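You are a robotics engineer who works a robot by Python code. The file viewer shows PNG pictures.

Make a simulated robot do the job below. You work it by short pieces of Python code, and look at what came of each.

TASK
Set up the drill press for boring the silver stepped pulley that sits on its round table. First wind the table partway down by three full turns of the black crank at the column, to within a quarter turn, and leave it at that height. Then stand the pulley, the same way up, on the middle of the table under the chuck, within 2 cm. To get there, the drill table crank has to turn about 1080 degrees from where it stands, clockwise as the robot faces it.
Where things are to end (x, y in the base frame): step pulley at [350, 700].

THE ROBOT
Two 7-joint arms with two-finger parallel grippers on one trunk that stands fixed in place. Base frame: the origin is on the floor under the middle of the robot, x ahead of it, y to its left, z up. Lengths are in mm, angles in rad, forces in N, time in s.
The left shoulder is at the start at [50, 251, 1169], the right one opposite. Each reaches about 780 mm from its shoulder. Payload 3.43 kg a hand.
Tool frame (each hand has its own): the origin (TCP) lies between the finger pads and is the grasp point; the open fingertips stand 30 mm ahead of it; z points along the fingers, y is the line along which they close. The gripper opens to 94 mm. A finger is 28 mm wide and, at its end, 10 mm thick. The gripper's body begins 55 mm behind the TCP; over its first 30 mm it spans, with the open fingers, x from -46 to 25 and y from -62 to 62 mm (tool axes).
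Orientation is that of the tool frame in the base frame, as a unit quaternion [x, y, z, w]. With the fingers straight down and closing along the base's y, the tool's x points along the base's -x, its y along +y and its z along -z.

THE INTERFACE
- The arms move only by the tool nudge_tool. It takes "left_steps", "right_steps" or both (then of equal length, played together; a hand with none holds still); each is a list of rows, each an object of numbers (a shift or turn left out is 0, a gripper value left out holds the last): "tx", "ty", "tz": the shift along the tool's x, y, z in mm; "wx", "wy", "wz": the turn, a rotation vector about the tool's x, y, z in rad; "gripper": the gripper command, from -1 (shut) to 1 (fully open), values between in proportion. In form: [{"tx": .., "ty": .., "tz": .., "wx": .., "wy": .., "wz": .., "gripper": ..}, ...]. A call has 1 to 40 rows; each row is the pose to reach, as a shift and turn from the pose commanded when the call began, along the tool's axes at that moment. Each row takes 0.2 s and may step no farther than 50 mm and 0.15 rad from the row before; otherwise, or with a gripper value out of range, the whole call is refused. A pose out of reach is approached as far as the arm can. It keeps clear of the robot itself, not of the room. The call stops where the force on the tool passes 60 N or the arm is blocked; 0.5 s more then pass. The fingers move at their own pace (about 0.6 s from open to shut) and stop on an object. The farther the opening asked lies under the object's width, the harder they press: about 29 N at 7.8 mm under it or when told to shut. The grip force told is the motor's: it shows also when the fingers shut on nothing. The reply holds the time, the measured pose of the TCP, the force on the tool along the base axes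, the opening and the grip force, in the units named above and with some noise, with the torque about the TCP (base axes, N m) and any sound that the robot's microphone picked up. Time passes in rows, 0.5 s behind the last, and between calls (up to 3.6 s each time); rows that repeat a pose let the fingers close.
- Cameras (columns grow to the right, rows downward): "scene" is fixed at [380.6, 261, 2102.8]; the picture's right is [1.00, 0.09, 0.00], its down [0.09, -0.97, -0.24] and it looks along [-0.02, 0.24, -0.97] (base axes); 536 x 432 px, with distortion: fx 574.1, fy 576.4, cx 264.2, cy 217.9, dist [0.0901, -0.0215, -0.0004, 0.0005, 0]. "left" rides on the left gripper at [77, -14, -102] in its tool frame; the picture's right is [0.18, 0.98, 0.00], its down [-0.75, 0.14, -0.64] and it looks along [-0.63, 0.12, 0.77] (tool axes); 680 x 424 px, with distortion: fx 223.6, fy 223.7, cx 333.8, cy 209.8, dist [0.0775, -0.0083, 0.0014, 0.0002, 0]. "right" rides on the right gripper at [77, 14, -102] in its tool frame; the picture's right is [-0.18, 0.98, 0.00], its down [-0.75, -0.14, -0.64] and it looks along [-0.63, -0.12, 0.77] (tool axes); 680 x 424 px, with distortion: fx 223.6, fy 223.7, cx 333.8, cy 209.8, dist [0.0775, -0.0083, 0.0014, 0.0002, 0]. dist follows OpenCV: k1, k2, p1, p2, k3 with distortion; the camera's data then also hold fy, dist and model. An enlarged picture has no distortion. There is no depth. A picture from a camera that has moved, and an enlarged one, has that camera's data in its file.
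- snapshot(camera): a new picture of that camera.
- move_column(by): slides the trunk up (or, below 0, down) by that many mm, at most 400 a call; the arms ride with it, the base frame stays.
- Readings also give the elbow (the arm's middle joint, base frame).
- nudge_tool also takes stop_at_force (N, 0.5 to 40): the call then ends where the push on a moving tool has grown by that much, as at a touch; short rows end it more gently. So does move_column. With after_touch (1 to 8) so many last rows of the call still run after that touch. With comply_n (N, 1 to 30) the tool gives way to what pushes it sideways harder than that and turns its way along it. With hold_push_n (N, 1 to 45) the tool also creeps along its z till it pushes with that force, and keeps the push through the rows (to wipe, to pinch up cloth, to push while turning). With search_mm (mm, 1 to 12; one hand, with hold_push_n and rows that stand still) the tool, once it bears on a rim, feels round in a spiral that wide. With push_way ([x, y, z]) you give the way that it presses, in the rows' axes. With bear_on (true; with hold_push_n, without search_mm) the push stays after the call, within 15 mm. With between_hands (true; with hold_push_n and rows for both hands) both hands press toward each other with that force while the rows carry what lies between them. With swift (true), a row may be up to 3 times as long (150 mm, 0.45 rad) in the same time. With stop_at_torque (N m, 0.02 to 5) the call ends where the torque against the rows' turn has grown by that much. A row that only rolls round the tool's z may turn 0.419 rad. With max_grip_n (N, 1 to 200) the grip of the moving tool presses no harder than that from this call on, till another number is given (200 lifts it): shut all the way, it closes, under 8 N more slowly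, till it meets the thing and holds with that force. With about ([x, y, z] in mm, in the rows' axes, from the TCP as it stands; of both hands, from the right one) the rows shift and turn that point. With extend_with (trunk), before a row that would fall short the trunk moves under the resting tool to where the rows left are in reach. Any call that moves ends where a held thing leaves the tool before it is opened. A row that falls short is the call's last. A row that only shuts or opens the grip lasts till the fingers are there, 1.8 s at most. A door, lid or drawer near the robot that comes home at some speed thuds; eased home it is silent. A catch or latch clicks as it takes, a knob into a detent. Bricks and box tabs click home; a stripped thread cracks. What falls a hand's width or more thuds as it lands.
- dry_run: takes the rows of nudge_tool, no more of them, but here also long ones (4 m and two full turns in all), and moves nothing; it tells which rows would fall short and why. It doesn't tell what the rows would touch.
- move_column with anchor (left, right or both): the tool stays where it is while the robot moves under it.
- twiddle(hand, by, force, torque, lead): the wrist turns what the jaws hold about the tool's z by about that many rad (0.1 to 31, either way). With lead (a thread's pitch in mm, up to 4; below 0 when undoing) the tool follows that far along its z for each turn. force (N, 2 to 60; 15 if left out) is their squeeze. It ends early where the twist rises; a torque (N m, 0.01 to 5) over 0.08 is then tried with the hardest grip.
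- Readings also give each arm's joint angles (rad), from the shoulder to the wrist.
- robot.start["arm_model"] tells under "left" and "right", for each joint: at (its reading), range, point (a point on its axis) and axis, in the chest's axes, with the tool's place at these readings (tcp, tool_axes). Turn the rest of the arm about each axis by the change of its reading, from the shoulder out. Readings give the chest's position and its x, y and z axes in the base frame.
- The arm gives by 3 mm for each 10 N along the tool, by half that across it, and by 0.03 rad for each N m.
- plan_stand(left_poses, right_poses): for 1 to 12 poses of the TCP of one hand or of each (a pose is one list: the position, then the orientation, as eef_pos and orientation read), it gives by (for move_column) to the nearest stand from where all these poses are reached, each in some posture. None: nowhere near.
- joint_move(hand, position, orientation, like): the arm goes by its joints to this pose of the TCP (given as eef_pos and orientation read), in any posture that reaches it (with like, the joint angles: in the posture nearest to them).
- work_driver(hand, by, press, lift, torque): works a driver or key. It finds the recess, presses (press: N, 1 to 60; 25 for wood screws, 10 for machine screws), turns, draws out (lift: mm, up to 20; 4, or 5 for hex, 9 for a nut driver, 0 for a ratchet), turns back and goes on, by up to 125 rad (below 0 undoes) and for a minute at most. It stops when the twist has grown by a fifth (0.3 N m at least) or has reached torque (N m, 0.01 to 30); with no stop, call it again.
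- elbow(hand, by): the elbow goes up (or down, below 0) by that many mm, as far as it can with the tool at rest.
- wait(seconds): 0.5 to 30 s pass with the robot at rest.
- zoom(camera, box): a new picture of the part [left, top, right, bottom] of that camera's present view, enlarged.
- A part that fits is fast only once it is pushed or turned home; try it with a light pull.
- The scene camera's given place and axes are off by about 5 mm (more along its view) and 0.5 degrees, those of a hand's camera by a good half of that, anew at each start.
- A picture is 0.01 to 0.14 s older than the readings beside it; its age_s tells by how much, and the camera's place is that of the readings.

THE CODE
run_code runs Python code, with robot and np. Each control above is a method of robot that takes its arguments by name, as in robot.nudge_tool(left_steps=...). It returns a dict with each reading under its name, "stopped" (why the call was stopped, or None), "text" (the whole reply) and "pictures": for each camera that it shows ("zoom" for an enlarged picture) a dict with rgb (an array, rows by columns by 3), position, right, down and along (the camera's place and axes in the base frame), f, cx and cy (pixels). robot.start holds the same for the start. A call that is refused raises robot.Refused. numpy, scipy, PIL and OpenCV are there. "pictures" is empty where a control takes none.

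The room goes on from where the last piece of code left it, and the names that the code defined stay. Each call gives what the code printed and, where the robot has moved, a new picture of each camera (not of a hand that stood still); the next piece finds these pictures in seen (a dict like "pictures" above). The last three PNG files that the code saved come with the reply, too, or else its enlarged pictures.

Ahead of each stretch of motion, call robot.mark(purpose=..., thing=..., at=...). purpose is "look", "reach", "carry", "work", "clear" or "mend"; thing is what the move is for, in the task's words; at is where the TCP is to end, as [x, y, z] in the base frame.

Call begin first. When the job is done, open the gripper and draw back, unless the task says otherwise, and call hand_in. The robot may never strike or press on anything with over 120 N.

Request:
begin()

```text
The code runs in /workdir/runs/start0.
t: 0.0
left_eef_pos: [227.1, 255.0, 1365.7]
left_orientation: [0.0, 1.0, 0.0, -0.001]
left_force: [-0.1, 0.2, -0.4]
left_torque: [0.03, 0.04, 0.02]
left_width: 94.0
left_grip_force: 0.0
left_joint angles: [0.131, 2.506, 0.75, 1.658, -0.387, 2.011, -2.419]
left_elbow: [32.3, 415.4, 1414.6]
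right_eef_pos: [279.9, 15.7, 1366.0]
right_orientation: [0.0, 1.0, 0.001, 0.0]
right_force: [-0.5, 1.0, 0.8]
right_torque: [-0.03, -0.01, 0.02]
right_width: 94.1
right_grip_force: 0.0
right_joint angles: [2.562, -0.005, -1.494, 1.082, -0.649, 2.011, -1.791]
right_elbow: [212.2, -229.9, 1419.1]
trunk travel left (down, up): [-385.0, 47.0]
chest position: [-0.6, 0.8, 1169.3]
chest axes: [[1.0, 0.0, 0.0], [0.0, 1.0, 0.0], [0.0, 0.0, 1.0]]
at 0 s; pictures: scene, right, left
```

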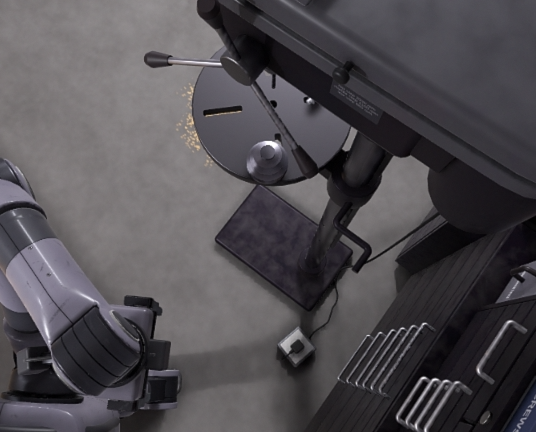

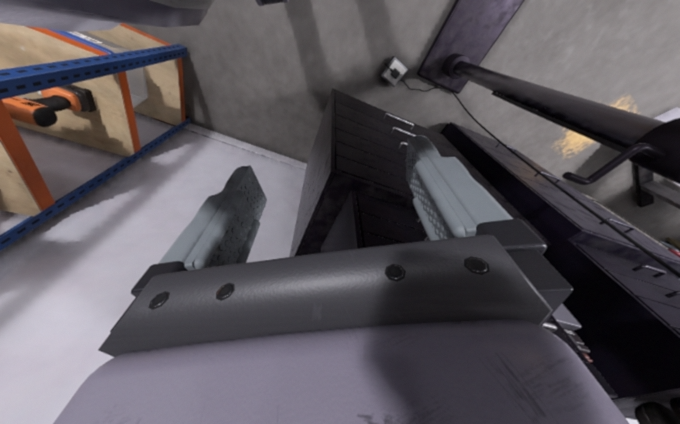

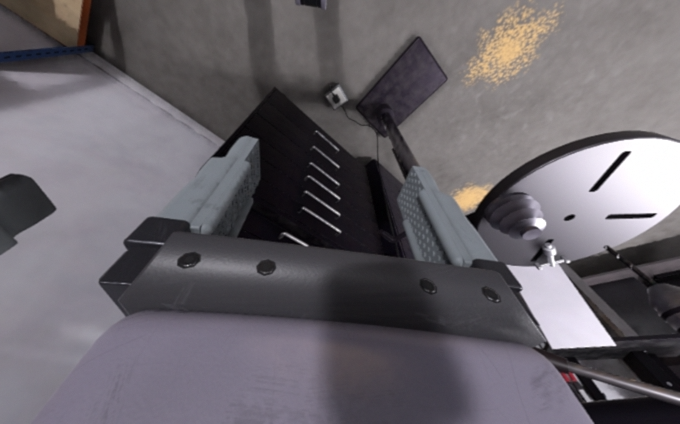

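```python
import numpy as np, cv2
from PIL import Image
print(robot.start.keys())
print(robot.start['arm_model'])
for k,p in robot.start['pictures'].items():
    print(k,{a:b for a,b in p.items() if a!='rgb'})
z1=robot.zoom(camera='scene',box=[290,150,410,290])
z2=robot.zoom(camera='scene',box=[170,30,370,210])
z3=robot.zoom(camera='right',box=[540,90,680,230])
for z in (z1,z2,z3):
    p=z['pictures']['zoom']; print(p['rgb'].shape,{a:b for a,b in p.items() if a!='rgb'})
```

```text
dict_keys(['stopped', 'text', 't', 'left_eef_pos', 'left_orientation', 'left_force', 'left_torque', 'left_width', 'left_grip_force', 'left_joint angles', 'left_elbow', 'right_eef_pos', 'right_orientation', 'right_force', 'right_torque', 'right_width', 'right_grip_force', 'right_joint angles', 'right_elbow', 'trunk travel left (down, up)', 'chest position', 'chest axes', 'pictures', 'arm_model'])
{'left': {'at': [0.1316, 2.50577, 0.75014, 1.65859, -0.38659, 2.00992, -2.41903], 'range': [[-1.15192, 2.96706], [-0.40143, 2.56563], [-2.56563, 2.56563], [0.03491, 2.51327], [-2.86234, 2.86234], [-2.00713, 2.00713], [-3.00197, 3.00197]], 'point': [[50.0, 186.7, 0.0], [50.0, 251.1, 0.0], [40.6, 304.2, 71.2], [32.0, 416.9, 247.3], [93.7, 372.6, 303.3], [226.6, 255.4, 386.6], [226.6, 255.4, 331.6]], 'axis': [[0.0, -1.0, 0.0], [0.9914, 0.0, 0.1312], [0.1055, -0.5938, -0.7976], [0.7329, 0.5886, -0.3412], [-0.6788, 0.5985, -0.4254], [0.6614, 0.7501, 0.0], [-0.0002, 0.0002, 1.0]], 'slides': [False, False, False, False, False, False, False], 'tcp': [226.6, 255.3, 196.6], 'tool_axes': [[-1.0, 0.0, -0.0002], [0.0, 1.0, -0.0002], [0.0002, -0.0002, -1.0]]}, 'right': {'at': [2.56162, -0.00593, -1.49348, 1.08228, -0.64944, 2.00992, -1.79053], 'range': [[-1.15192, 2.96706], [-0.40143, 2.56563], [-2.56563, 2.56563],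 [0.03491, 2.51327], [-2.86234, 2.86234], [-2.00713, 2.00713], [-3.00197, 3.00197]], 'point': [[50.0, -186.7, 0.0], [50.0, -251.1, 0.0], [98.9, -250.6, 74.7], [211.7, -229.4, 249.7], [240.2, -157.3, 303.3], [278.9, 15.6, 386.7], [278.9, 15.7, 331.7]], 'axis': [[0.0, -1.0, 0.0], [0.8365, 0.0, -0.548], [0.548, 0.0059, 0.8364], [-0.8337, -0.0773, 0.5468], [0.1973, 0.8831, 0.4257], [-0.9759, 0.2183, -0.0006], [0.0007, 0.0004, -1.0]], 'slides': [False, False, False, False, False, False, False], 'tcp': [279.0, 15.7, 196.7], 'tool_axes': [[-1.0, 0.0004, -0.0007], [0.0004, 1.0, 0.0004], [0.0007, 0.0004, -1.0]]}}
scene {'position': array([ 380.6,  261. , 2102.8]), 'right': array([0.9959, 0.0902, 0.    ]), 'down': array([ 0.0876, -0.9675, -0.2374]), 'along': array([-0.0214,  0.2364, -0.9714]), 'f': 574.1, 'cx': 264.2, 'cy': 217.9, 'fy': 576.4, 'dist': array([ 0.0901, -0.0215, -0.0004,  0.0005,  0.    ]), 'model': 'radial', 'age_s': 0.113}
right {'position': array([ 202. ,   30.5, 1468.5]), 'right': array([1.852e-01, 9.826e-01, 2.000e-04]), 'down': array([ 0.7519, -0.142 ,  0.6439]), 'along': array([ 0.6327, -0.1191, -0.7651]), 'f': 223.6, 'cx': 333.8, 'cy': 209.8, 'fy': 223.7, 'dist': array([ 0.0775, -0.0083,  0.0014,  0.0002,  0.    ]), 'model': 'radial', 'age_s': 0.02}
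left {'position': array([ 149.4,  239.9, 1468.5]), 'right': array([-1.848e-01,  9.828e-01,  8.000e-04]), 'down': array([0.7539, 0.1413, 0.6417]), 'along': array([ 0.6305,  0.1193, -0.767 ]), 'f': 223.6, 'cx': 333.8, 'cy': 209.8, 'fy': 223.7, 'dist': array([ 0.0775, -0.0083,  0.0014,  0.0002,  0.    ]), 'model': 'radial', 'age_s': 0.037}
(434, 536, 3) {'position': array([ 380.6,  261. , 2102.8]), 'right': array([0.9959, 0.0902, 0.    ]), 'down': array([ 0.0876, -0.9675, -0.2374]), 'along': array([-0.0214,  0.2364, -0.9714]), 'f': 1788.8, 'cx': 2.1, 'cy': 210.2, 'age_s': 0.113}
(434, 536, 3) {'position': array([ 380.6,  261. , 2102.8]), 'right': array([0.9959, 0.0902, 0.    ]), 'down': array([ 0.0876, -0.9675, -0.2374]), 'along': array([-0.0214,  0.2364, -0.9714]), 'f': 1403.2, 'cx': 253.9, 'cy': 452.9, 'age_s': 0.113}
(423, 680, 3) {'position': array([ 202. ,   30.5, 1468.5]), 'right': array([1.852e-01, 9.826e-01, 2.000e-04]), 'down': array([ 0.7519, -0.142 ,  0.6439]), 'along': array([ 0.6327, -0.1191, -0.7651]), 'f': 721.1, 'cx': -375.5, 'cy': 362.4, 'age_s': 0.02}
at 0 s; pictures: 002_zoom.png, 003_zoom.png, 004_zoom.png
```

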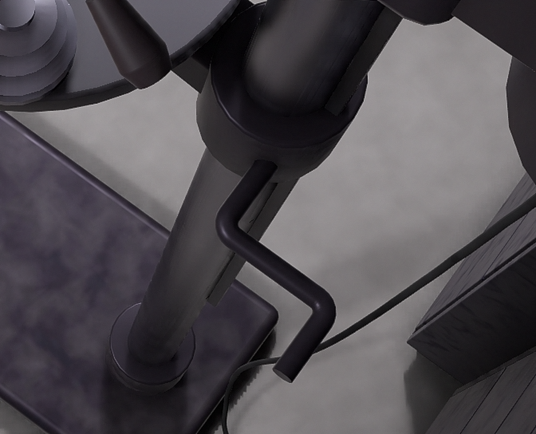

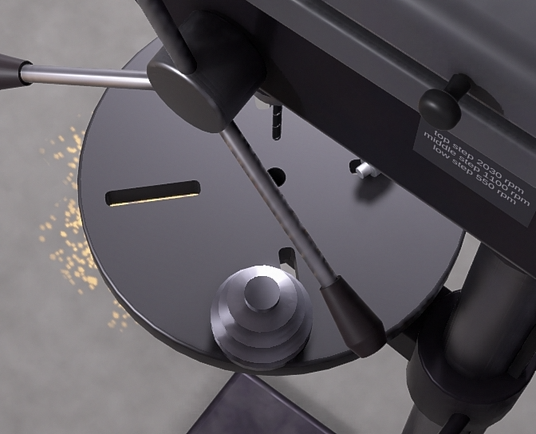

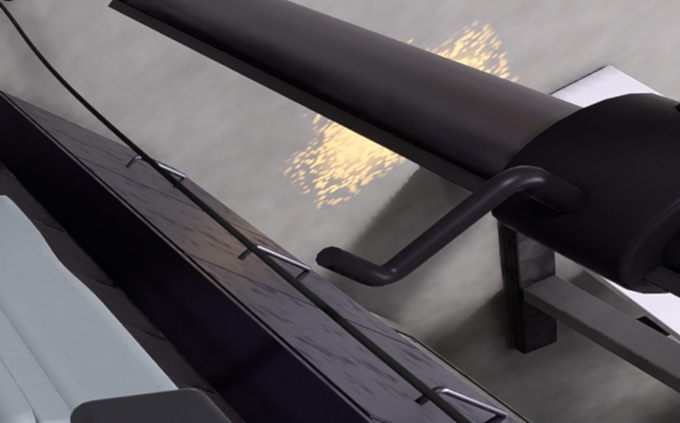

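```python
def Z(cam,box):
    return robot.zoom(camera=cam,box=box)['pictures']['zoom']
def ray(p,u,v):
    if 'dist' in p:
        K=np.array([[p['f'],0,p['cx']],[0,p.get('fy',p['f']),p['cy']],[0,0,1]])
        x,y=cv2.undistortPoints(np.array([[[u,v]]],float),K,np.array(p['dist'])).ravel()
    else:
        x=(u-p['cx'])/p['f']; y=(v-p['cy'])/p['f']
    d=np.array(p['along'])+x*np.array(p['right'])+y*np.array(p['down'])
    return np.array(p['position'],float),d/np.linalg.norm(d)
def proj(p,X):
    X=np.atleast_2d(X)-p['position']
    c=np.stack([X@p['right'],X@p['down'],X@p['along']],1)
    if 'dist' in p:
        K=np.array([[p['f'],0,p['cx']],[0,p.get('fy',p['f']),p['cy']],[0,0,1]])
        return cv2.projectPoints(c,np.zeros(3),np.zeros(3),K,np.array(p['dist']))[0].reshape(-1,2)
    return np.stack([p['cx']+p['f']*c[:,0]/c[:,2],p['cy']+p['f']*c[:,1]/c[:,2]],1)
def tri(*rs):
    A=np.zeros((3,3));b=np.zeros(3)
    for o,d in rs:
        M=np.eye(3)-np.outer(d,d);A+=M;b+=M@o
    X=np.linalg.solve(A,b)
    return X,[round(float(np.linalg.norm(np.cross(X-o,d))),1) for o,d in rs]
def atz(r,z):
    o,d=r; return o+d*(z-o[2])/d[2]
def save(p,name,gamma=0.6,scale=1.5):
    im=(255*(p['rgb']/255.)**gamma).astype(np.uint8)
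    im=cv2.resize(im,None,fx=scale,fy=scale,interpolation=cv2.INTER_CUBIC)
    Image.fromarray(im).save(name)
np.set_printoptions(precision=3,suppress=True)
sc=z1['pictures']['zoom']; rc=z3['pictures']['zoom']; st=z2['pictures']['zoom']
lt=Z('left',[460,110,680,330])
lp=Z('left',[470,170,600,290])
rc2=Z('right',[550,120,670,200])
save(lt,'a.png',scale=1.5);save(lp,'b.png',scale=1.5);save(rc2,'c.png',gamma=0.45,scale=1.5)
for n,a,b in [('tip',(284,376),(326,257)),('bend2',(326,308),(385,277)),('bend1',(226,227),(520,178)),('root',(265,167),(574,198))]:
    print(n,tri(ray(sc,*a),ray(rc,*b)))
```

```text
tip (array([ 529.555,  428.948, 1068.922]), [0.7, 0.7])
bend2 (array([ 551.479,  470.882, 1071.445]), [0.8, 0.8])
bend1 (array([ 489.305,  514.524, 1072.137]), [1.7, 1.7])
root (array([ 509.876,  553.376, 1072.686]), [2.1, 2.1])
at 0 s; pictures: a.png, b.png, c.png
```

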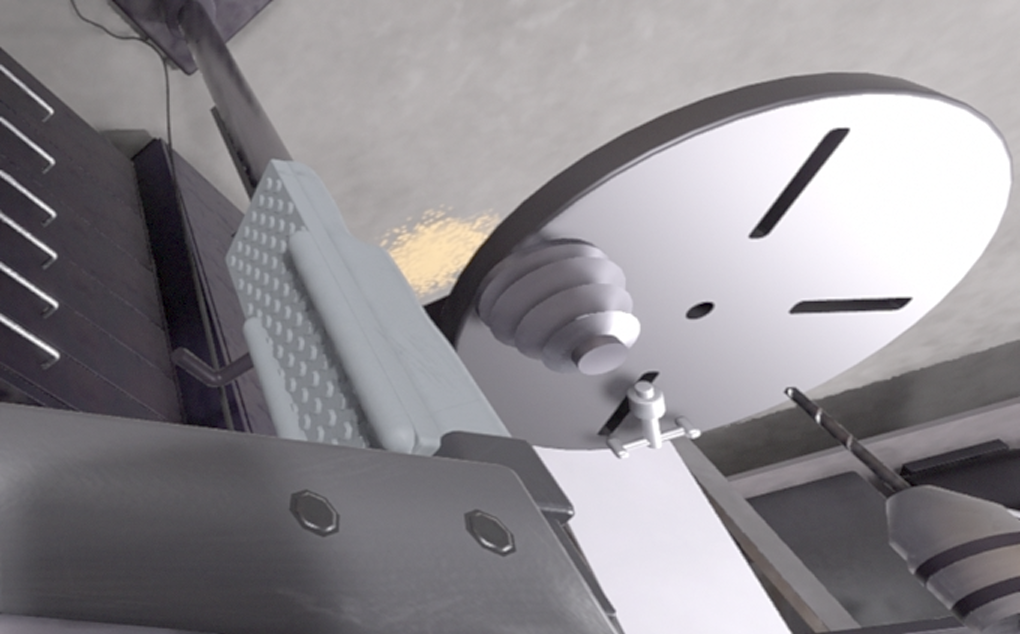

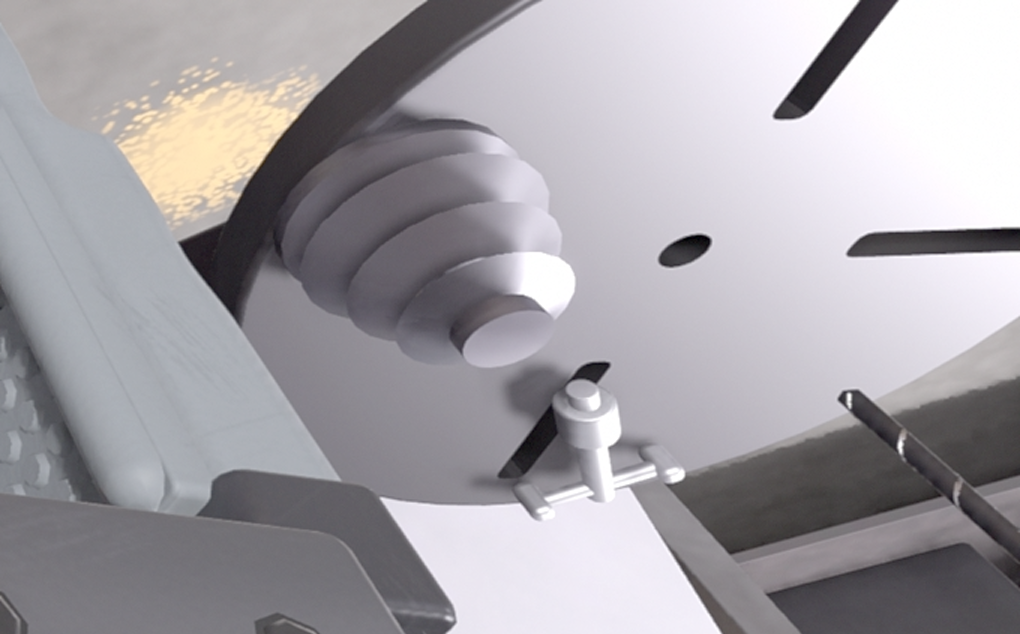

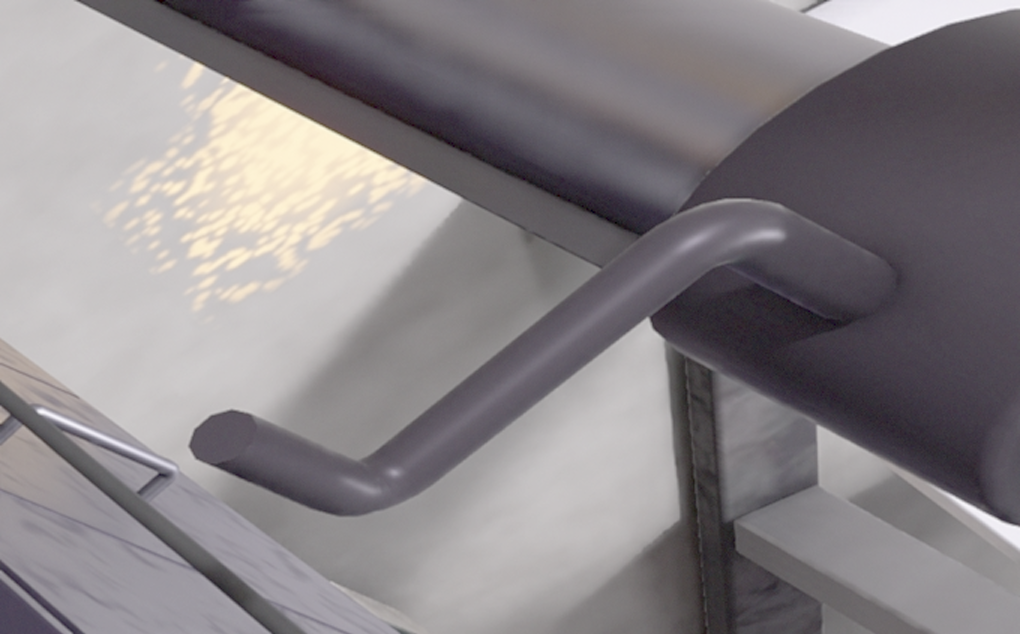

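```python
sc2=Z('scene',[320,195,390,280])
lc=Z('left',[375,200,435,250])
sp=Z('scene',[235,65,335,190])
save(sc2,'a.png',gamma=0.45,scale=2);save(lc,'b.png',gamma=0.4,scale=1.5);save(sp,'c.png',gamma=0.6,scale=2)
print('hole',tri(ray(st,276,177),ray(lp,685/1.5,250/1.5)))
print('pulley top',tri(ray(st,262,293),ray(lp,507/1.5,338/1.5)))
print('drill tip',tri(ray(st,277,139),ray(lp,845/1.5,396/1.5)))
print('slot in',tri(ray(st,200,187),ray(lt,757/1.5,236/1.5)))
print('slot out',tri(ray(st,106,198),ray(lt,840/1.5,129/1.5)))
```

```text
hole (array([ 353.824,  705.162, 1148.645]), [3.8, 3.8])
pulley top (array([ 354.265,  590.895, 1210.78 ]), [2.8, 2.8])
drill tip (array([ 353.644,  701.82 , 1216.784]), [3.9, 3.9])
slot in (array([ 298.469,  692.691, 1147.377]), [4.0, 4.0])
slot out (array([ 231.546,  676.56 , 1148.209]), [3.0, 3.0])
at 0 s; pictures: a.png, b.png, c.png
```

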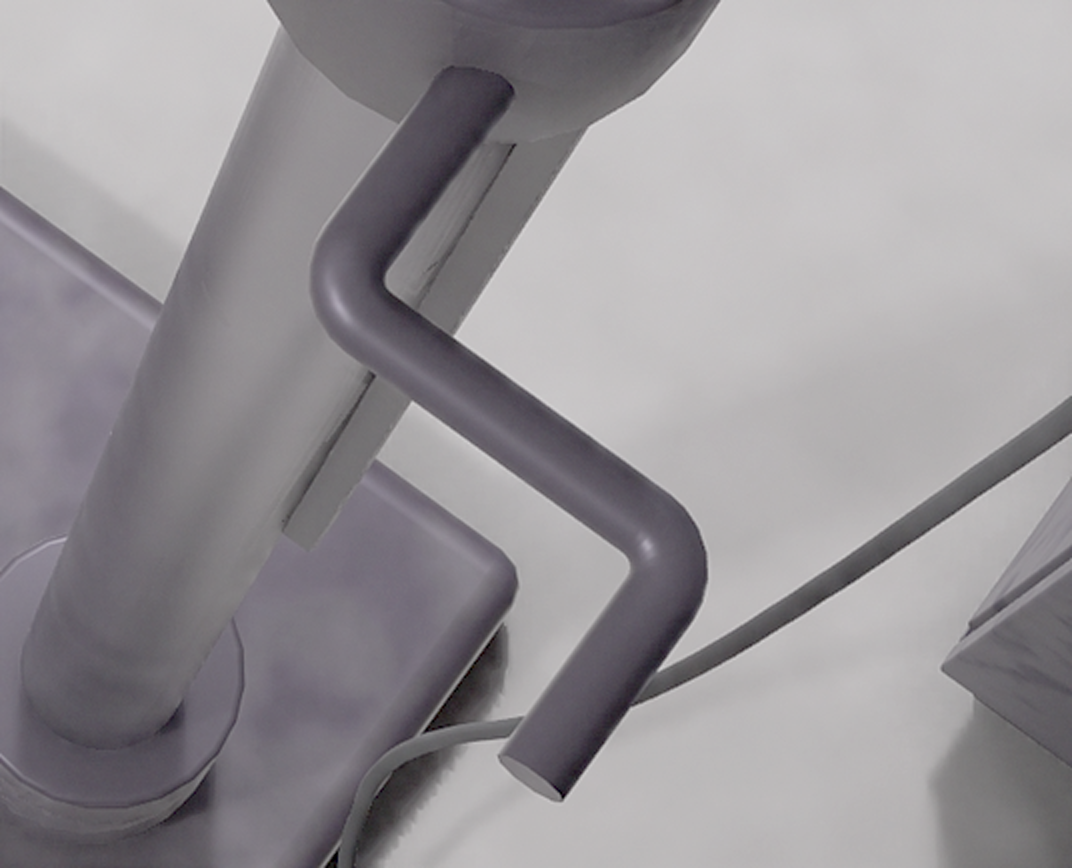

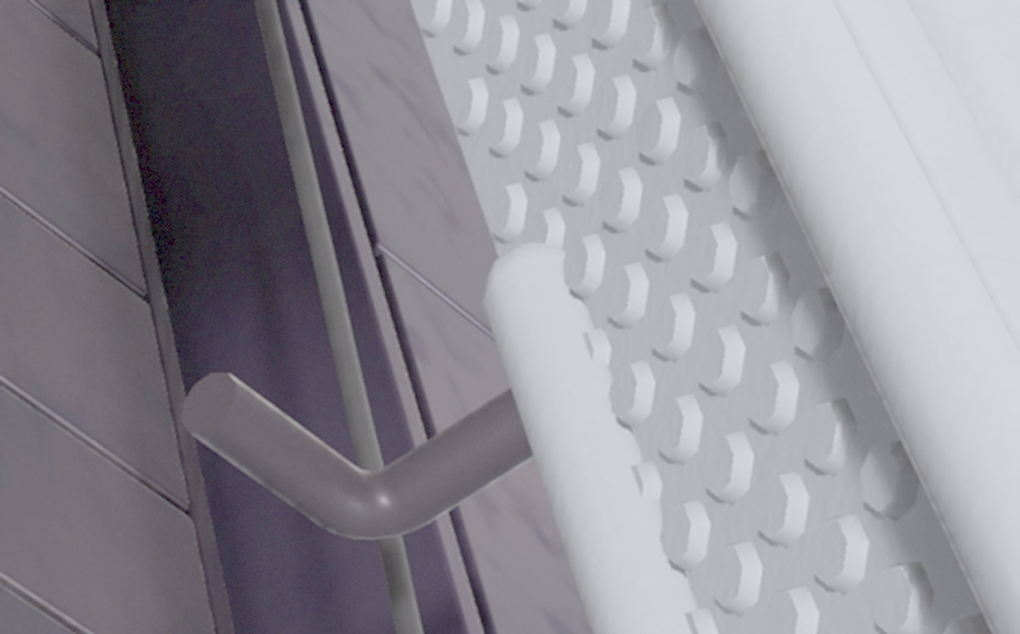

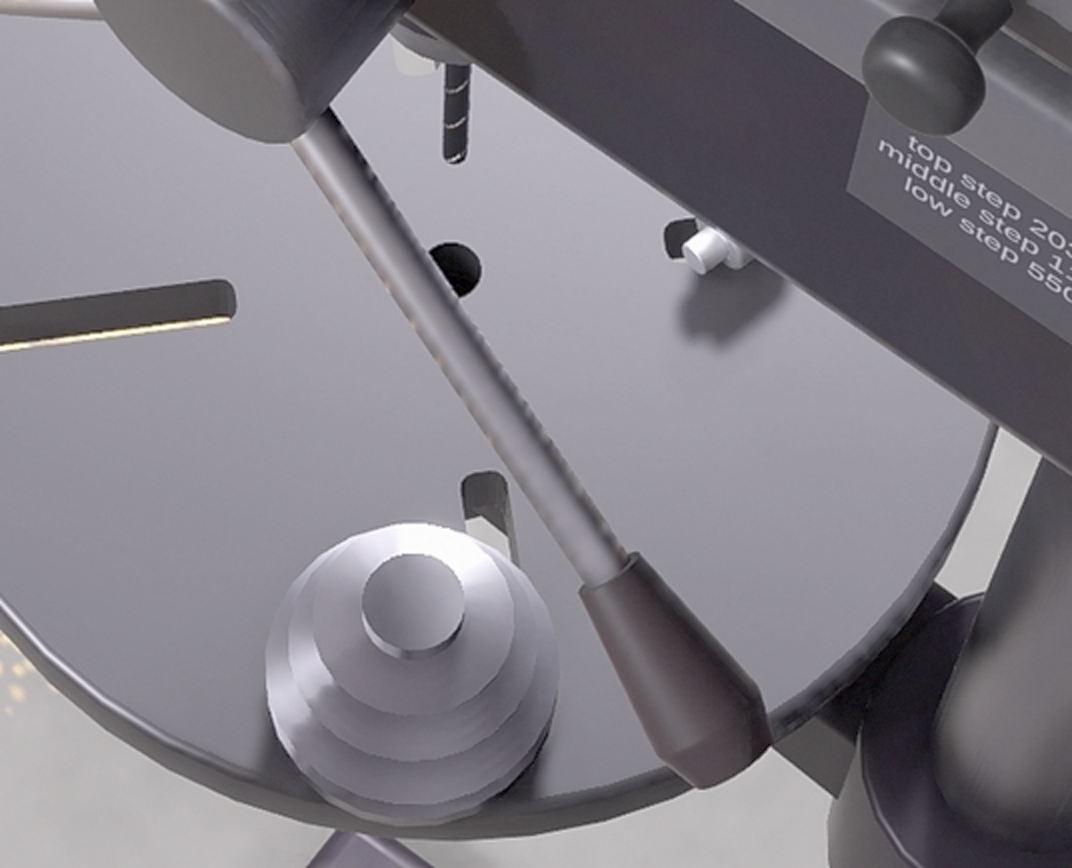

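```python
def r(p,u,v,s): return ray(p,(u+0.5)/s-0.5,(v+0.5)/s-0.5)
tip=tri(r(sc2,531,778,2),r(rc2,222,437,1.5),r(lc,210,403,1.5));print('tip',tip)
print(tri(r(sc2,531,778,2),r(rc2,222,437,1.5)),tri(r(rc2,222,437,1.5),r(lc,210,403,1.5)),tri(r(sc2,531,778,2),r(lc,210,403,1.5)))
b2=tri(r(sc2,690.5,555.9,2),r(rc2,365.3,495.3,1.5),r(lc,369.8,516.7,1.5));print('b2',b2)
tip_=tri(r(sc2,531,778,2),r(rc2,222,437,1.5))[0]
b2_=tri(r(sc2,690.5,555.9,2),r(rc2,365.3,495.3,1.5))[0]
b1_=tri(r(sc2,325.6,295.2,2),r(rc2,725.7,221.2,1.5))[0]
rt_=tri(r(sc2,478,85,2),r(rc2,862,290,1.5))[0]
print(tip_,b2_,b1_,rt_)
for a,b in((b2_,tip_),(b2_,b1_),(rt_,b1_)):
    d=a-b;print(np.linalg.norm(d),d/np.linalg.norm(d),np.degrees(np.arctan2(d[1],d[0])))
pts=[atz(r(sc2,*q,2),1070) for q in [(531,778),(690.5,555.9),(325.6,295.2),(478,85)]]
for a,b in((1,0),(1,2),(3,2)):
    d=pts[a]-pts[b];print(np.linalg.norm(d),np.degrees(np.arctan2(d[1],d[0])))
print('dia',np.linalg.norm(atz(r(sc2,500,755,2),1070)-atz(r(sc2,563,800,2),1070)))
S=robot.start['pictures']['scene']
print('base plate',[atz(ray(S,*q),30) for q in [(215,240),(310,310),(258,185),(353,250)]])
print('col',atz(r(sc,280,95,1),1120))
print('pulley dia', np.linalg.norm(atz(r(sp,266,665,2),1165)-atz(r(sp,559,665,2),1165)), np.linalg.norm(atz(r(sp,362,603,2),1210)-atz(r(sp,465,603,2),1210)),np.linalg.norm(atz(r(sp,313,620,2),1197)-atz(r(sp,515,620,2),1197)))
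a=Z('scene',[0,0,536,432]); save(a,'a.png',gamma=0.55,scale=2)
b=Z('left',[500,230,680,424]); save(b,'b.png',gamma=0.55,scale=1.5)
c=Z('right',[400,0,680,424]); save(c,'c.png',gamma=0.5,scale=1.5)
```

```text
tip (array([ 528.578,  430.737, 1068.309]), [1.9, 0.7, 2.1])
(array([ 528.455,  429.012, 1070.094]), [0.6, 0.6]) (array([ 531.997,  434.717, 1064.183]), [0.7, 0.7]) (array([ 528.607,  430.924, 1067.41 ]), [2.0, 2.0])
b2 (array([ 554.391,  473.487, 1068.324]), [2.4, 0.5, 2.3])
[ 528.455  429.012 1070.094] [ 554.304  471.63  1069.944] [ 486.051  512.818 1072.625] [ 511.259  554.378 1072.274]
49.84528567623225 [ 0.519  0.855 -0.003] 58.76247160954176
79.76275062266522 [ 0.856 -0.516 -0.034] -31.109501771051036
48.607767217095684 [ 0.519  0.855 -0.007] 58.76092231487844
49.7672971065345 58.286542250010164
79.45401628867235 -31.678755475406625
48.622186590120215 58.860315983458946
dia 13.448800705678902
base plate [array([162.14, 666.05,  30.  ]), array([528.01 , 444.614,  30.   ]), array([300.204, 889.923,  30.   ]), array([669.249, 674.806,  30.   ])]
col [ 511.841  582.45  1120.   ]
pulley dia 71.90823388167375 24.158407434586614 48.01758956651524
at 0 s; pictures: a.png, b.png, c.png
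```

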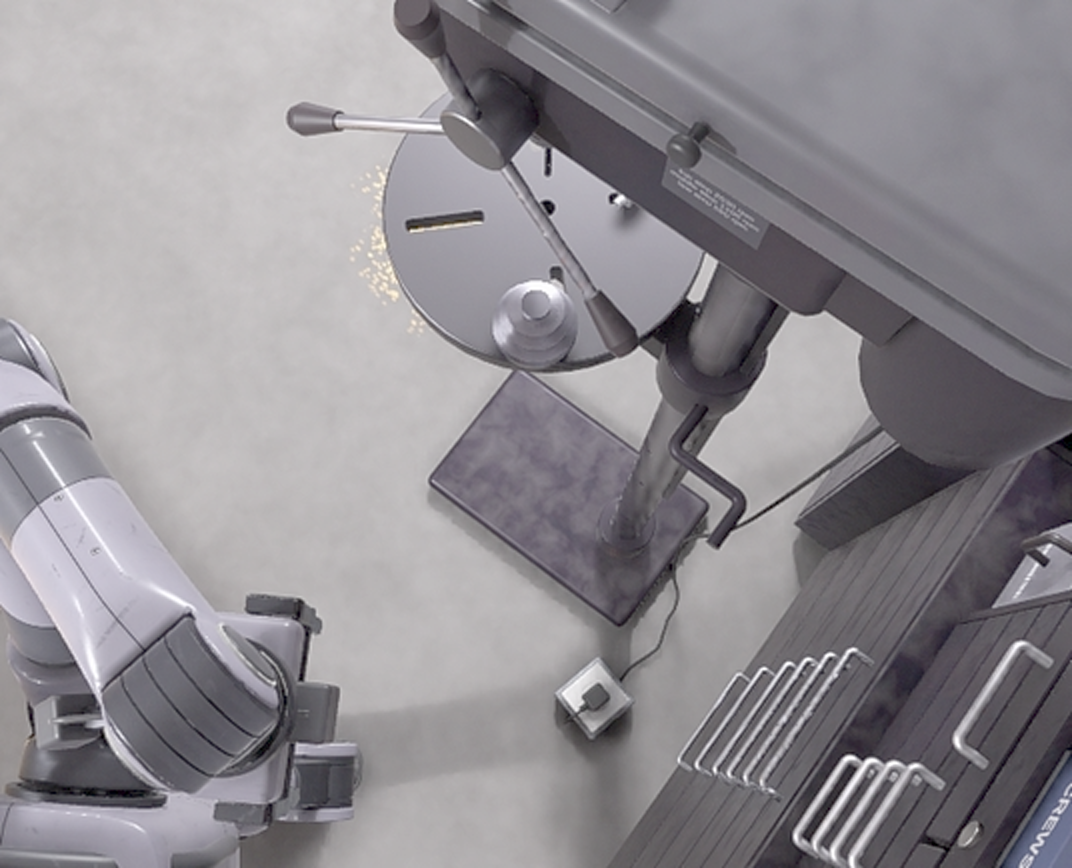

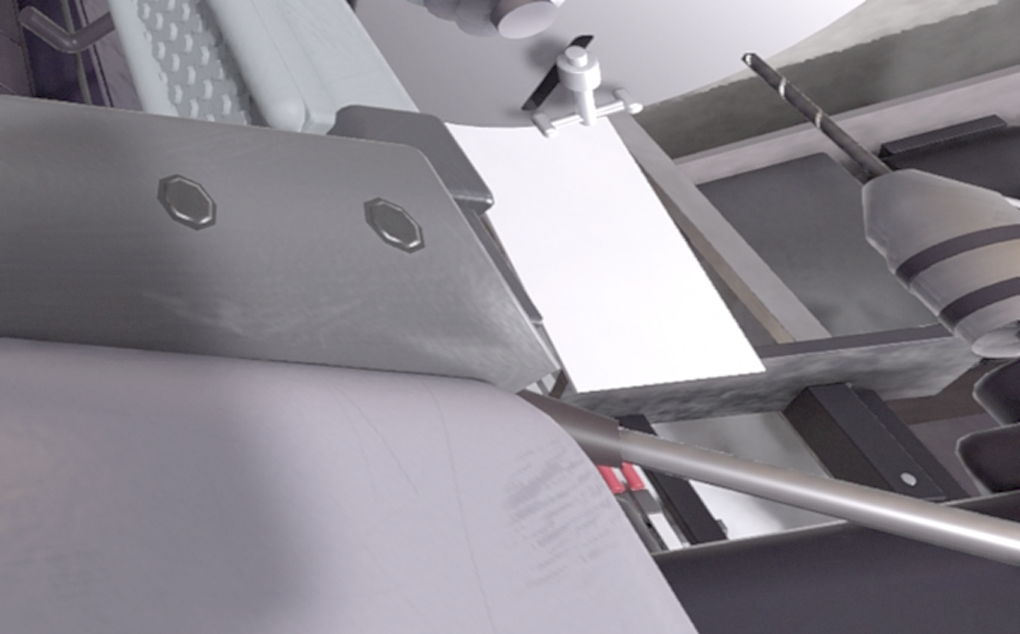

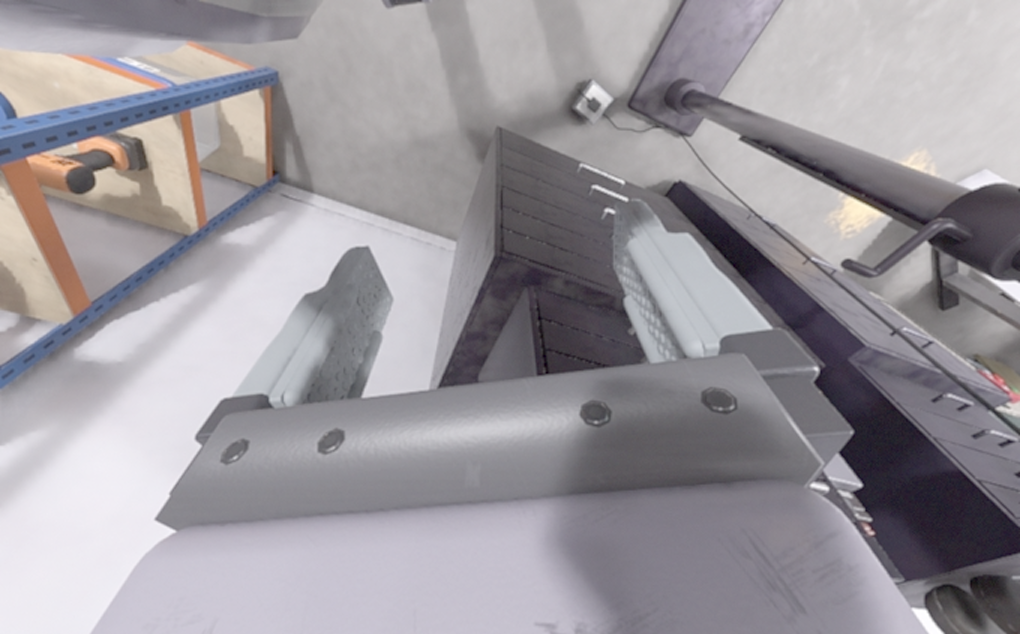

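```python
from scipy.spatial.transform import Rotation as Rot, Slerp
from scipy.optimize import least_squares
print('feed knob start',tri(r(sp,610,575,2),r(b,622,447,1.5)))
print('chuck bottom',[atz(r(b,880,177,1.5),z) for z in (1280,1290,1300)])
print('key',[atz(r(lp,*q,1.5),1155) for q in [(583,392),(600,492),(540,512),(673,472)]])
print('chest corner floor',atz(r(c,499,128,1.5),0), [atz(r(c,498,252,1.5),z) for z in (700,800,900)])
AM=robot.start['arm_model']['left']
def fk(q,chest=np.array([-0.6,0.8,1169.3])):
    R=np.eye(3);t=np.zeros(3);P=[];A=[]
    for i in range(7):
        p=np.array(AM['point'][i]);ax=np.array(AM['axis'][i]);ax=ax/np.linalg.norm(ax)
        P.append(R@p+t+chest);A.append(R@ax)
        Ri=Rot.from_rotvec(ax*(q[i]-AM['at'][i])).as_matrix()
        t=t+R@(p-Ri@p);R=R@Ri
    return R@np.array(AM['tcp'])+t+chest,R@np.array(AM['tool_axes']).T,np.array(P),np.array(A)
rng=np.array(AM['range'])
def ik_step(q,p,R,chest=np.array([-0.6,0.8,1169.3])):
    q=q.copy()
    for _ in range(40):
        p0,R0,P,A=fk(q,chest)
        e=np.r_[(p-p0)/300,Rot.from_matrix(R@R0.T).as_rotvec()]
        if np.linalg.norm(e)<1e-4:break
        J=np.vstack([np.cross(A,p0-P).T/300,A.T])
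        m=np.minimum(q-rng[:,0],rng[:,1]-q)
        dq=J.T@np.linalg.solve(J@J.T+1e-4*np.eye(6),e)
        w=np.where((dq*(q-rng.mean(1))>0),np.clip(m/0.4,1e-3,1),1)
        dq=w*(J.T@np.linalg.solve((J*w)@J.T+1e-4*np.eye(6),e))
        q=np.clip(q+dq*min(1,0.1/np.abs(dq).max()),rng[:,0],rng[:,1])
    return q,np.linalg.norm(e)
ang=np.radians(58.7)
av=np.array([np.cos(ang),np.sin(ang),0]);ev=np.array([np.sin(ang),-np.cos(ang),0]);up=np.array([0,0,1.])
hub=np.array([486.,514.,1069.])
def Rc(roll):  # roll 0: camera up ; negative: camera to the left
    return np.stack([up,ev,av],1)@Rot.from_rotvec([0,0,roll]).as_matrix()
p0=np.array(robot.start['left_eef_pos']);R0=Rot.from_quat(robot.start['left_orientation']).as_matrix();q0=np.array(robot.start['left_joint angles'])
def rows(poses,pb,Rb,grip=None):
    out=[]
    for i,(p,R) in enumerate(poses):
        t=Rb.T@(p-pb);w=Rot.from_matrix(Rb.T@R).as_rotvec()
        d=dict(tx=float(t[0]),ty=float(t[1]),tz=float(t[2]),wx=float(w[0]),wy=float(w[1]),wz=float(w[2]))
        if grip is not None:
            g=grip[i] if hasattr(grip,'__len__') else grip
            if g is not None:d['gripper']=float(g)
        out.append(d)
    return out
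def line(pa,Ra,pb,Rb,n,ease=False):
    s=np.arange(1,n+1)/n
    if ease:s=0.5*s+0.5*(3*s**2-2*s**3)
    sl=Slerp([0,1],Rot.from_matrix([Ra,Rb]))
    return [(pa+(pb-pa)*x,sl(min(x,1)).as_matrix()) for x in s]
for roll in (0,-np.pi/4,-np.pi/2):
    R=Rc(roll);pre=hub+80*ev-112*av
    P=line(p0,R0,pre,R,12)+[(hub+80*(np.cos(t)*ev-np.sin(t)*up)-42*av-up*20*t/(2*np.pi),R) for t in np.arange(0,25)*np.pi/4]
    q=q0.copy();print('roll',roll,Rot.from_matrix(R0.T@R).magnitude())
    for i,(p,Rr) in enumerate(P):
        q,e=ik_step(q,p,Rr)
        if i%2==0 and (i<22 or i>33):print(i,q.round(2),round(e,3),fk(q)[2][3].round(0))
    print(robot.dry_run(left_steps=rows(P,p0,R0))['text'])
```

```text
feed knob start (array([ 395.856,  539.463, 1375.519]), [2.7, 2.7])
chuck bottom [array([ 353.612,  709.706, 1280.   ]), array([ 342.779,  684.782, 1290.   ]), array([ 331.945,  659.859, 1300.   ])]
key [array([ 417.213,  719.454, 1155.   ]), array([ 469.78 ,  772.824, 1155.   ]), array([ 486.288,  758.347, 1155.   ]), array([ 452.847,  792.026, 1155.   ])]
chest corner floor [515.174 -29.839   0.   ] [array([636.055, -54.756, 700.   ]), array([579.574, -43.662, 800.   ]), array([523.093, -32.568, 900.   ])]
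roll 0 2.4330009142178572
0 [ 0.07  2.57  0.7   1.69 -0.47  2.01 -2.62] 0.001 [  48.  403. 1426.]
2 [-0.16  2.57  0.77  1.78 -0.74  2.01 -2.85] 0.049 [ 105.  402. 1421.]
4 [-0.4   2.57  0.84  1.86 -1.06  2.01 -3.  ] 0.105 [ 163.  402. 1401.]
6 [-0.64  2.57  0.85  1.95 -1.41  2.01 -3.  ] 0.273 [ 214.  401. 1368.]
8 [-0.81  2.57  0.71  2.01 -1.76  2.01 -3.  ] 0.469 [ 246.  403. 1335.]
10 [-0.96  2.57  0.47  2.01 -2.09  1.95 -3.  ] 0.668 [ 268.  406. 1300.]
12 [-1.03  2.57  0.16  1.86 -2.31  1.68 -3.  ] 0.795 [ 275.  411. 1283.]
14 [-1.15  2.57  0.05  1.93 -2.46  1.71 -3.  ] 0.482 [ 286.  413. 1253.]
16 [-0.84  2.57 -0.22  2.25 -2.57  1.66 -3.  ] 0.37 [ 247.  418. 1320.]
18 [-0.71  2.57 -0.03  2.14 -2.34  1.59 -3.  ] 0.715 [ 227.  415. 1346.]
20 [-1.08  2.57  0.16  1.83 -2.33  1.69 -3.  ] 0.771 [ 281.  411. 1270.]
34 [-0.83  2.57 -0.02  2.11 -2.38  1.63 -3.  ] 0.632 [ 247.  414. 1323.]
36 [-1.15  2.57  0.18  1.77 -2.36  1.7  -3.  ] 0.744 [ 287.  411. 1254.]
left hand would fall short: row 2, 3, 4, 5, 6, 7, 8, 9, 10, 11, 12, 13, 14, 15, 16, 17, 18, 19, 20, 21, 22, 23, 24, 25, 26, 27, 28, 29, 30, 31, 32, 33, 34, 35, 36, 37 (row 2: joint 2, 6 at its end (1 is at the shoulder); short by 16.0 mm and 0.105 rad; another posture of the arm reaches the last pose; with extend_with the robot looks for a place from which the rows are in reach)
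roll -0.7853981633974483 1.9621000787695737
0 [ 0.05  2.52  0.77  1.72 -0.52  2.   -2.52] 0.0 [  51.  415. 1419.]
2 [-0.11  2.54  0.8   1.84 -0.8   1.96 -2.67] 0.0 [  91.  409. 1419.]
4 [-0.31  2.56  0.83  1.96 -1.12  1.93 -2.75] 0.0 [ 140.  404. 1409.]
6 [-0.55  2.56  0.84  2.04 -1.48  1.96 -2.8 ] 0.0 [ 195.  402. 1382.]
8 [-0.8   2.57  0.81  2.07 -1.9   2.01 -2.88] 0.002 [ 244.  402. 1338.]
10 [-1.03  2.57  0.7   2.01 -2.34  2.01 -3.  ] 0.021 [ 277.  403. 1289.]
12 [-1.05  2.57  0.42  1.79 -2.54  1.72 -3.  ] 0.082 [ 279.  407. 1280.]
14 [-1.15  2.57  0.22  1.91 -2.61  1.77 -2.72] 0.045 [ 288.  410. 1254.]
16 [-0.75  2.47 -0.11  2.24 -2.72  1.74 -2.71] 0.0 [ 221.  439. 1325.]
18 [-0.63  2.56  0.12  2.11 -2.51  1.64 -2.99] 0.0 [ 213.  414. 1359.]
20 [-1.12  2.57  0.45  1.77 -2.57  1.74 -3.  ] 0.058 [ 286.  407. 1264.]
34 [-0.77  2.56  0.14  2.08 -2.54  1.69 -2.9 ] 0.0 [ 238.  413. 1334.]
36 [-1.15  2.57  0.45  1.72 -2.59  1.75 -2.97] 0.153 [ 289.  407. 1256.]
left hand would fall short: row 11, 12, 13, 14, 15, 20, 21, 22, 23, 28, 29, 30, 31, 32, 37 (row 11: joint 2, 6, 7 at its end (1 is at the shoulder); short by 8.0 mm and 0.035 rad; another posture of the arm reaches the last pose; with extend_with the robot looks for a place from which the rows are in reach)
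roll -1.5707963267948966 1.6441530584097663
0 [ 0.09  2.51  0.75  1.74 -0.53  1.96 -2.48] 0.0 [  42.  416. 1418.]
2 [-0.    2.53  0.74  1.9  -0.81  1.84 -2.52] 0.0 [  65.  413. 1420.]
4 [-0.15  2.55  0.73  2.05 -1.12  1.74 -2.48] 0.0 [ 102.  408. 1418.]
6 [-0.38  2.56  0.73  2.15 -1.5   1.74 -2.35] 0.0 [ 159.  404. 1402.]
8 [-0.68  2.57  0.71  2.16 -1.92  1.85 -2.26] 0.0 [ 223.  403. 1359.]
10 [-1.    2.57  0.68  2.04 -2.35  1.97 -2.28] 0.0 [ 274.  404. 1295.]
12 [-1.12  2.5   0.57  1.79 -2.65  1.79 -2.37] 0.0 [ 277.  422. 1261.]
14 [-1.15  2.57  0.22  1.91 -2.61  1.77 -1.94] 0.045 [ 288.  410. 1254.]
16 [-0.75  2.47 -0.11  2.24 -2.72  1.74 -1.93] 0.0 [ 221.  440. 1325.]
18 [-0.64  2.52  0.15  2.11 -2.53  1.67 -2.24] 0.0 [ 211.  422. 1353.]
20 [-1.14  2.56  0.49  1.76 -2.6   1.76 -2.28] 0.0 [ 288.  407. 1260.]
34 [-0.77  2.56  0.14  2.08 -2.54  1.69 -2.12] 0.0 [ 238.  414. 1334.]
36 [-1.15  2.57  0.45  1.72 -2.59  1.75 -2.18] 0.153 [ 289.  407. 1256.]
left hand would fall short: row 14, 15, 22, 23, 29, 30, 31, 32, 37 (row 14: joint 1, 2 at its end (1 is at the shoulder); short by 16.0 mm and 0.0 rad; another posture of the arm reaches the last pose; with extend_with the robot looks for a place from which the rows are in reach)
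at 0 s; pictures: scene
```

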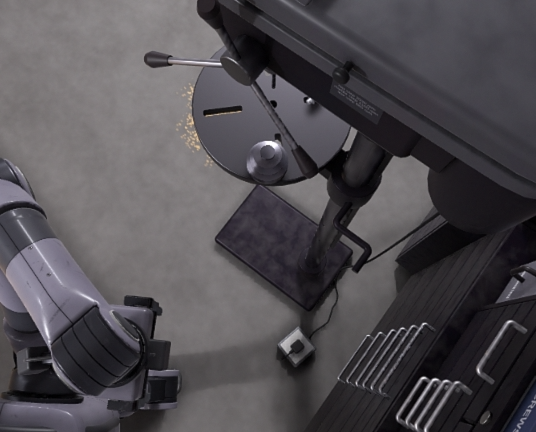

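```python
def Rp(yaw,tilt):
    z=np.array([np.cos(yaw)*np.cos(tilt),np.sin(yaw)*np.cos(tilt),-np.sin(tilt)])
    y=np.array([np.sin(yaw),-np.cos(yaw),0]);return np.stack([np.cross(y,z),y,z],1)
def margin(q): return np.minimum(q-rng[:,0],rng[:,1]-q)
rs=np.random.default_rng(0)
R=Rc(0);pre=hub+80*ev-125*av
sols=[]
for k in range(120):
    q=rs.uniform(rng[:,0],rng[:,1])
    for _ in range(3):q,e=ik_step(q,pre,R)
    if e<1e-3 and all(np.abs(q-s).max()>0.2 for s in sols):sols.append(q)
sols.sort(key=lambda q:np.linalg.norm(q-q0))
for s in sols:
    q=s.copy();mm=9;em=0
    for t in np.arange(0,37)*np.pi/6:
        q,e=ik_step(q,hub+80*(np.cos(t)*ev-np.sin(t)*up)-42*av-up*25*t/(2*np.pi),R);mm=min(mm,margin(q).min());em=max(em,e)
    path=np.array([fk(q0+(s-q0)*x)[0] for x in np.linspace(0,1,21)])
    d=(pre-p0)/np.linalg.norm(pre-p0)
    dev=np.linalg.norm(np.cross(path-p0,d),axis=1)
    print(s.round(2),'elbow',fk(s)[2][3].round(0),'margin',round(mm,2),round(em,3),'dev',dev.max().round(0),path[dev.argmax()].round(0),path[:,2].min().round(0))
```

```text
[ 0.32 -0.4   0.12  1.96 -1.5  -0.91 -2.4 ] elbow [155. 138. 915.] margin 0.15 0.0 dev 185.0 [ 488.  455. 1273.] 1069.0
[ 0.33 -0.04 -0.14  1.96 -1.29 -1.28 -2.33] elbow [164. 238. 894.] margin 0.25 0.0 dev 198.0 [ 504.  450. 1287.] 1069.0
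[ 0.55  0.51 -0.62  1.96 -0.89 -1.82 -2.05] elbow [202. 387. 952.] margin 0.25 0.0 dev 232.0 [ 517.  461. 1319.] 1069.0
[ 0.7   0.65 -0.84  1.96 -0.73 -1.96 -1.91] elbow [218. 421. 990.] margin 0.2 0.0 dev 242.0 [ 519.  472. 1324.] 1069.0
[ 0.38  0.19 -0.31  1.96  1.99  1.5   0.89] elbow [176. 302. 904.] margin 0.25 0.0 dev 215.0 [ 297.  511. 1274.] 1069.0
[ 0.32 -0.4   0.12  1.96  1.64  0.91  0.74] elbow [156. 138. 915.] margin 0.15 0.0 dev 228.0 [ 283.  520. 1279.] 1069.0
[ 0.47  0.4  -0.5   1.96  2.15  1.71  1.01] elbow [192. 359. 930.] margin 0.25 0.0 dev 218.0 [ 294.  511. 1285.] 1069.0
[ 0.76  0.69 -0.92  1.96  2.47  2.    1.28] elbow [ 223.  429. 1003.] margin 0.0 0.0 dev 231.0 [ 296.  521. 1298.] 1069.0
[ 2.05  0.48 -2.56  1.96  0.7  -1.98 -0.64] elbow [ 297.  379. 1278.] margin 0.0 0.0 dev 197.0 [ 469.  428. 1331.] 995.0
[ 2.02  0.51 -2.53  1.96 -2.48  2.    2.47] elbow [ 296.  386. 1271.] margin 0.0 0.238 dev 219.0 [ 268.  502. 1146.] 971.0
at 0 s; pictures: none, as the robot has not moved
```

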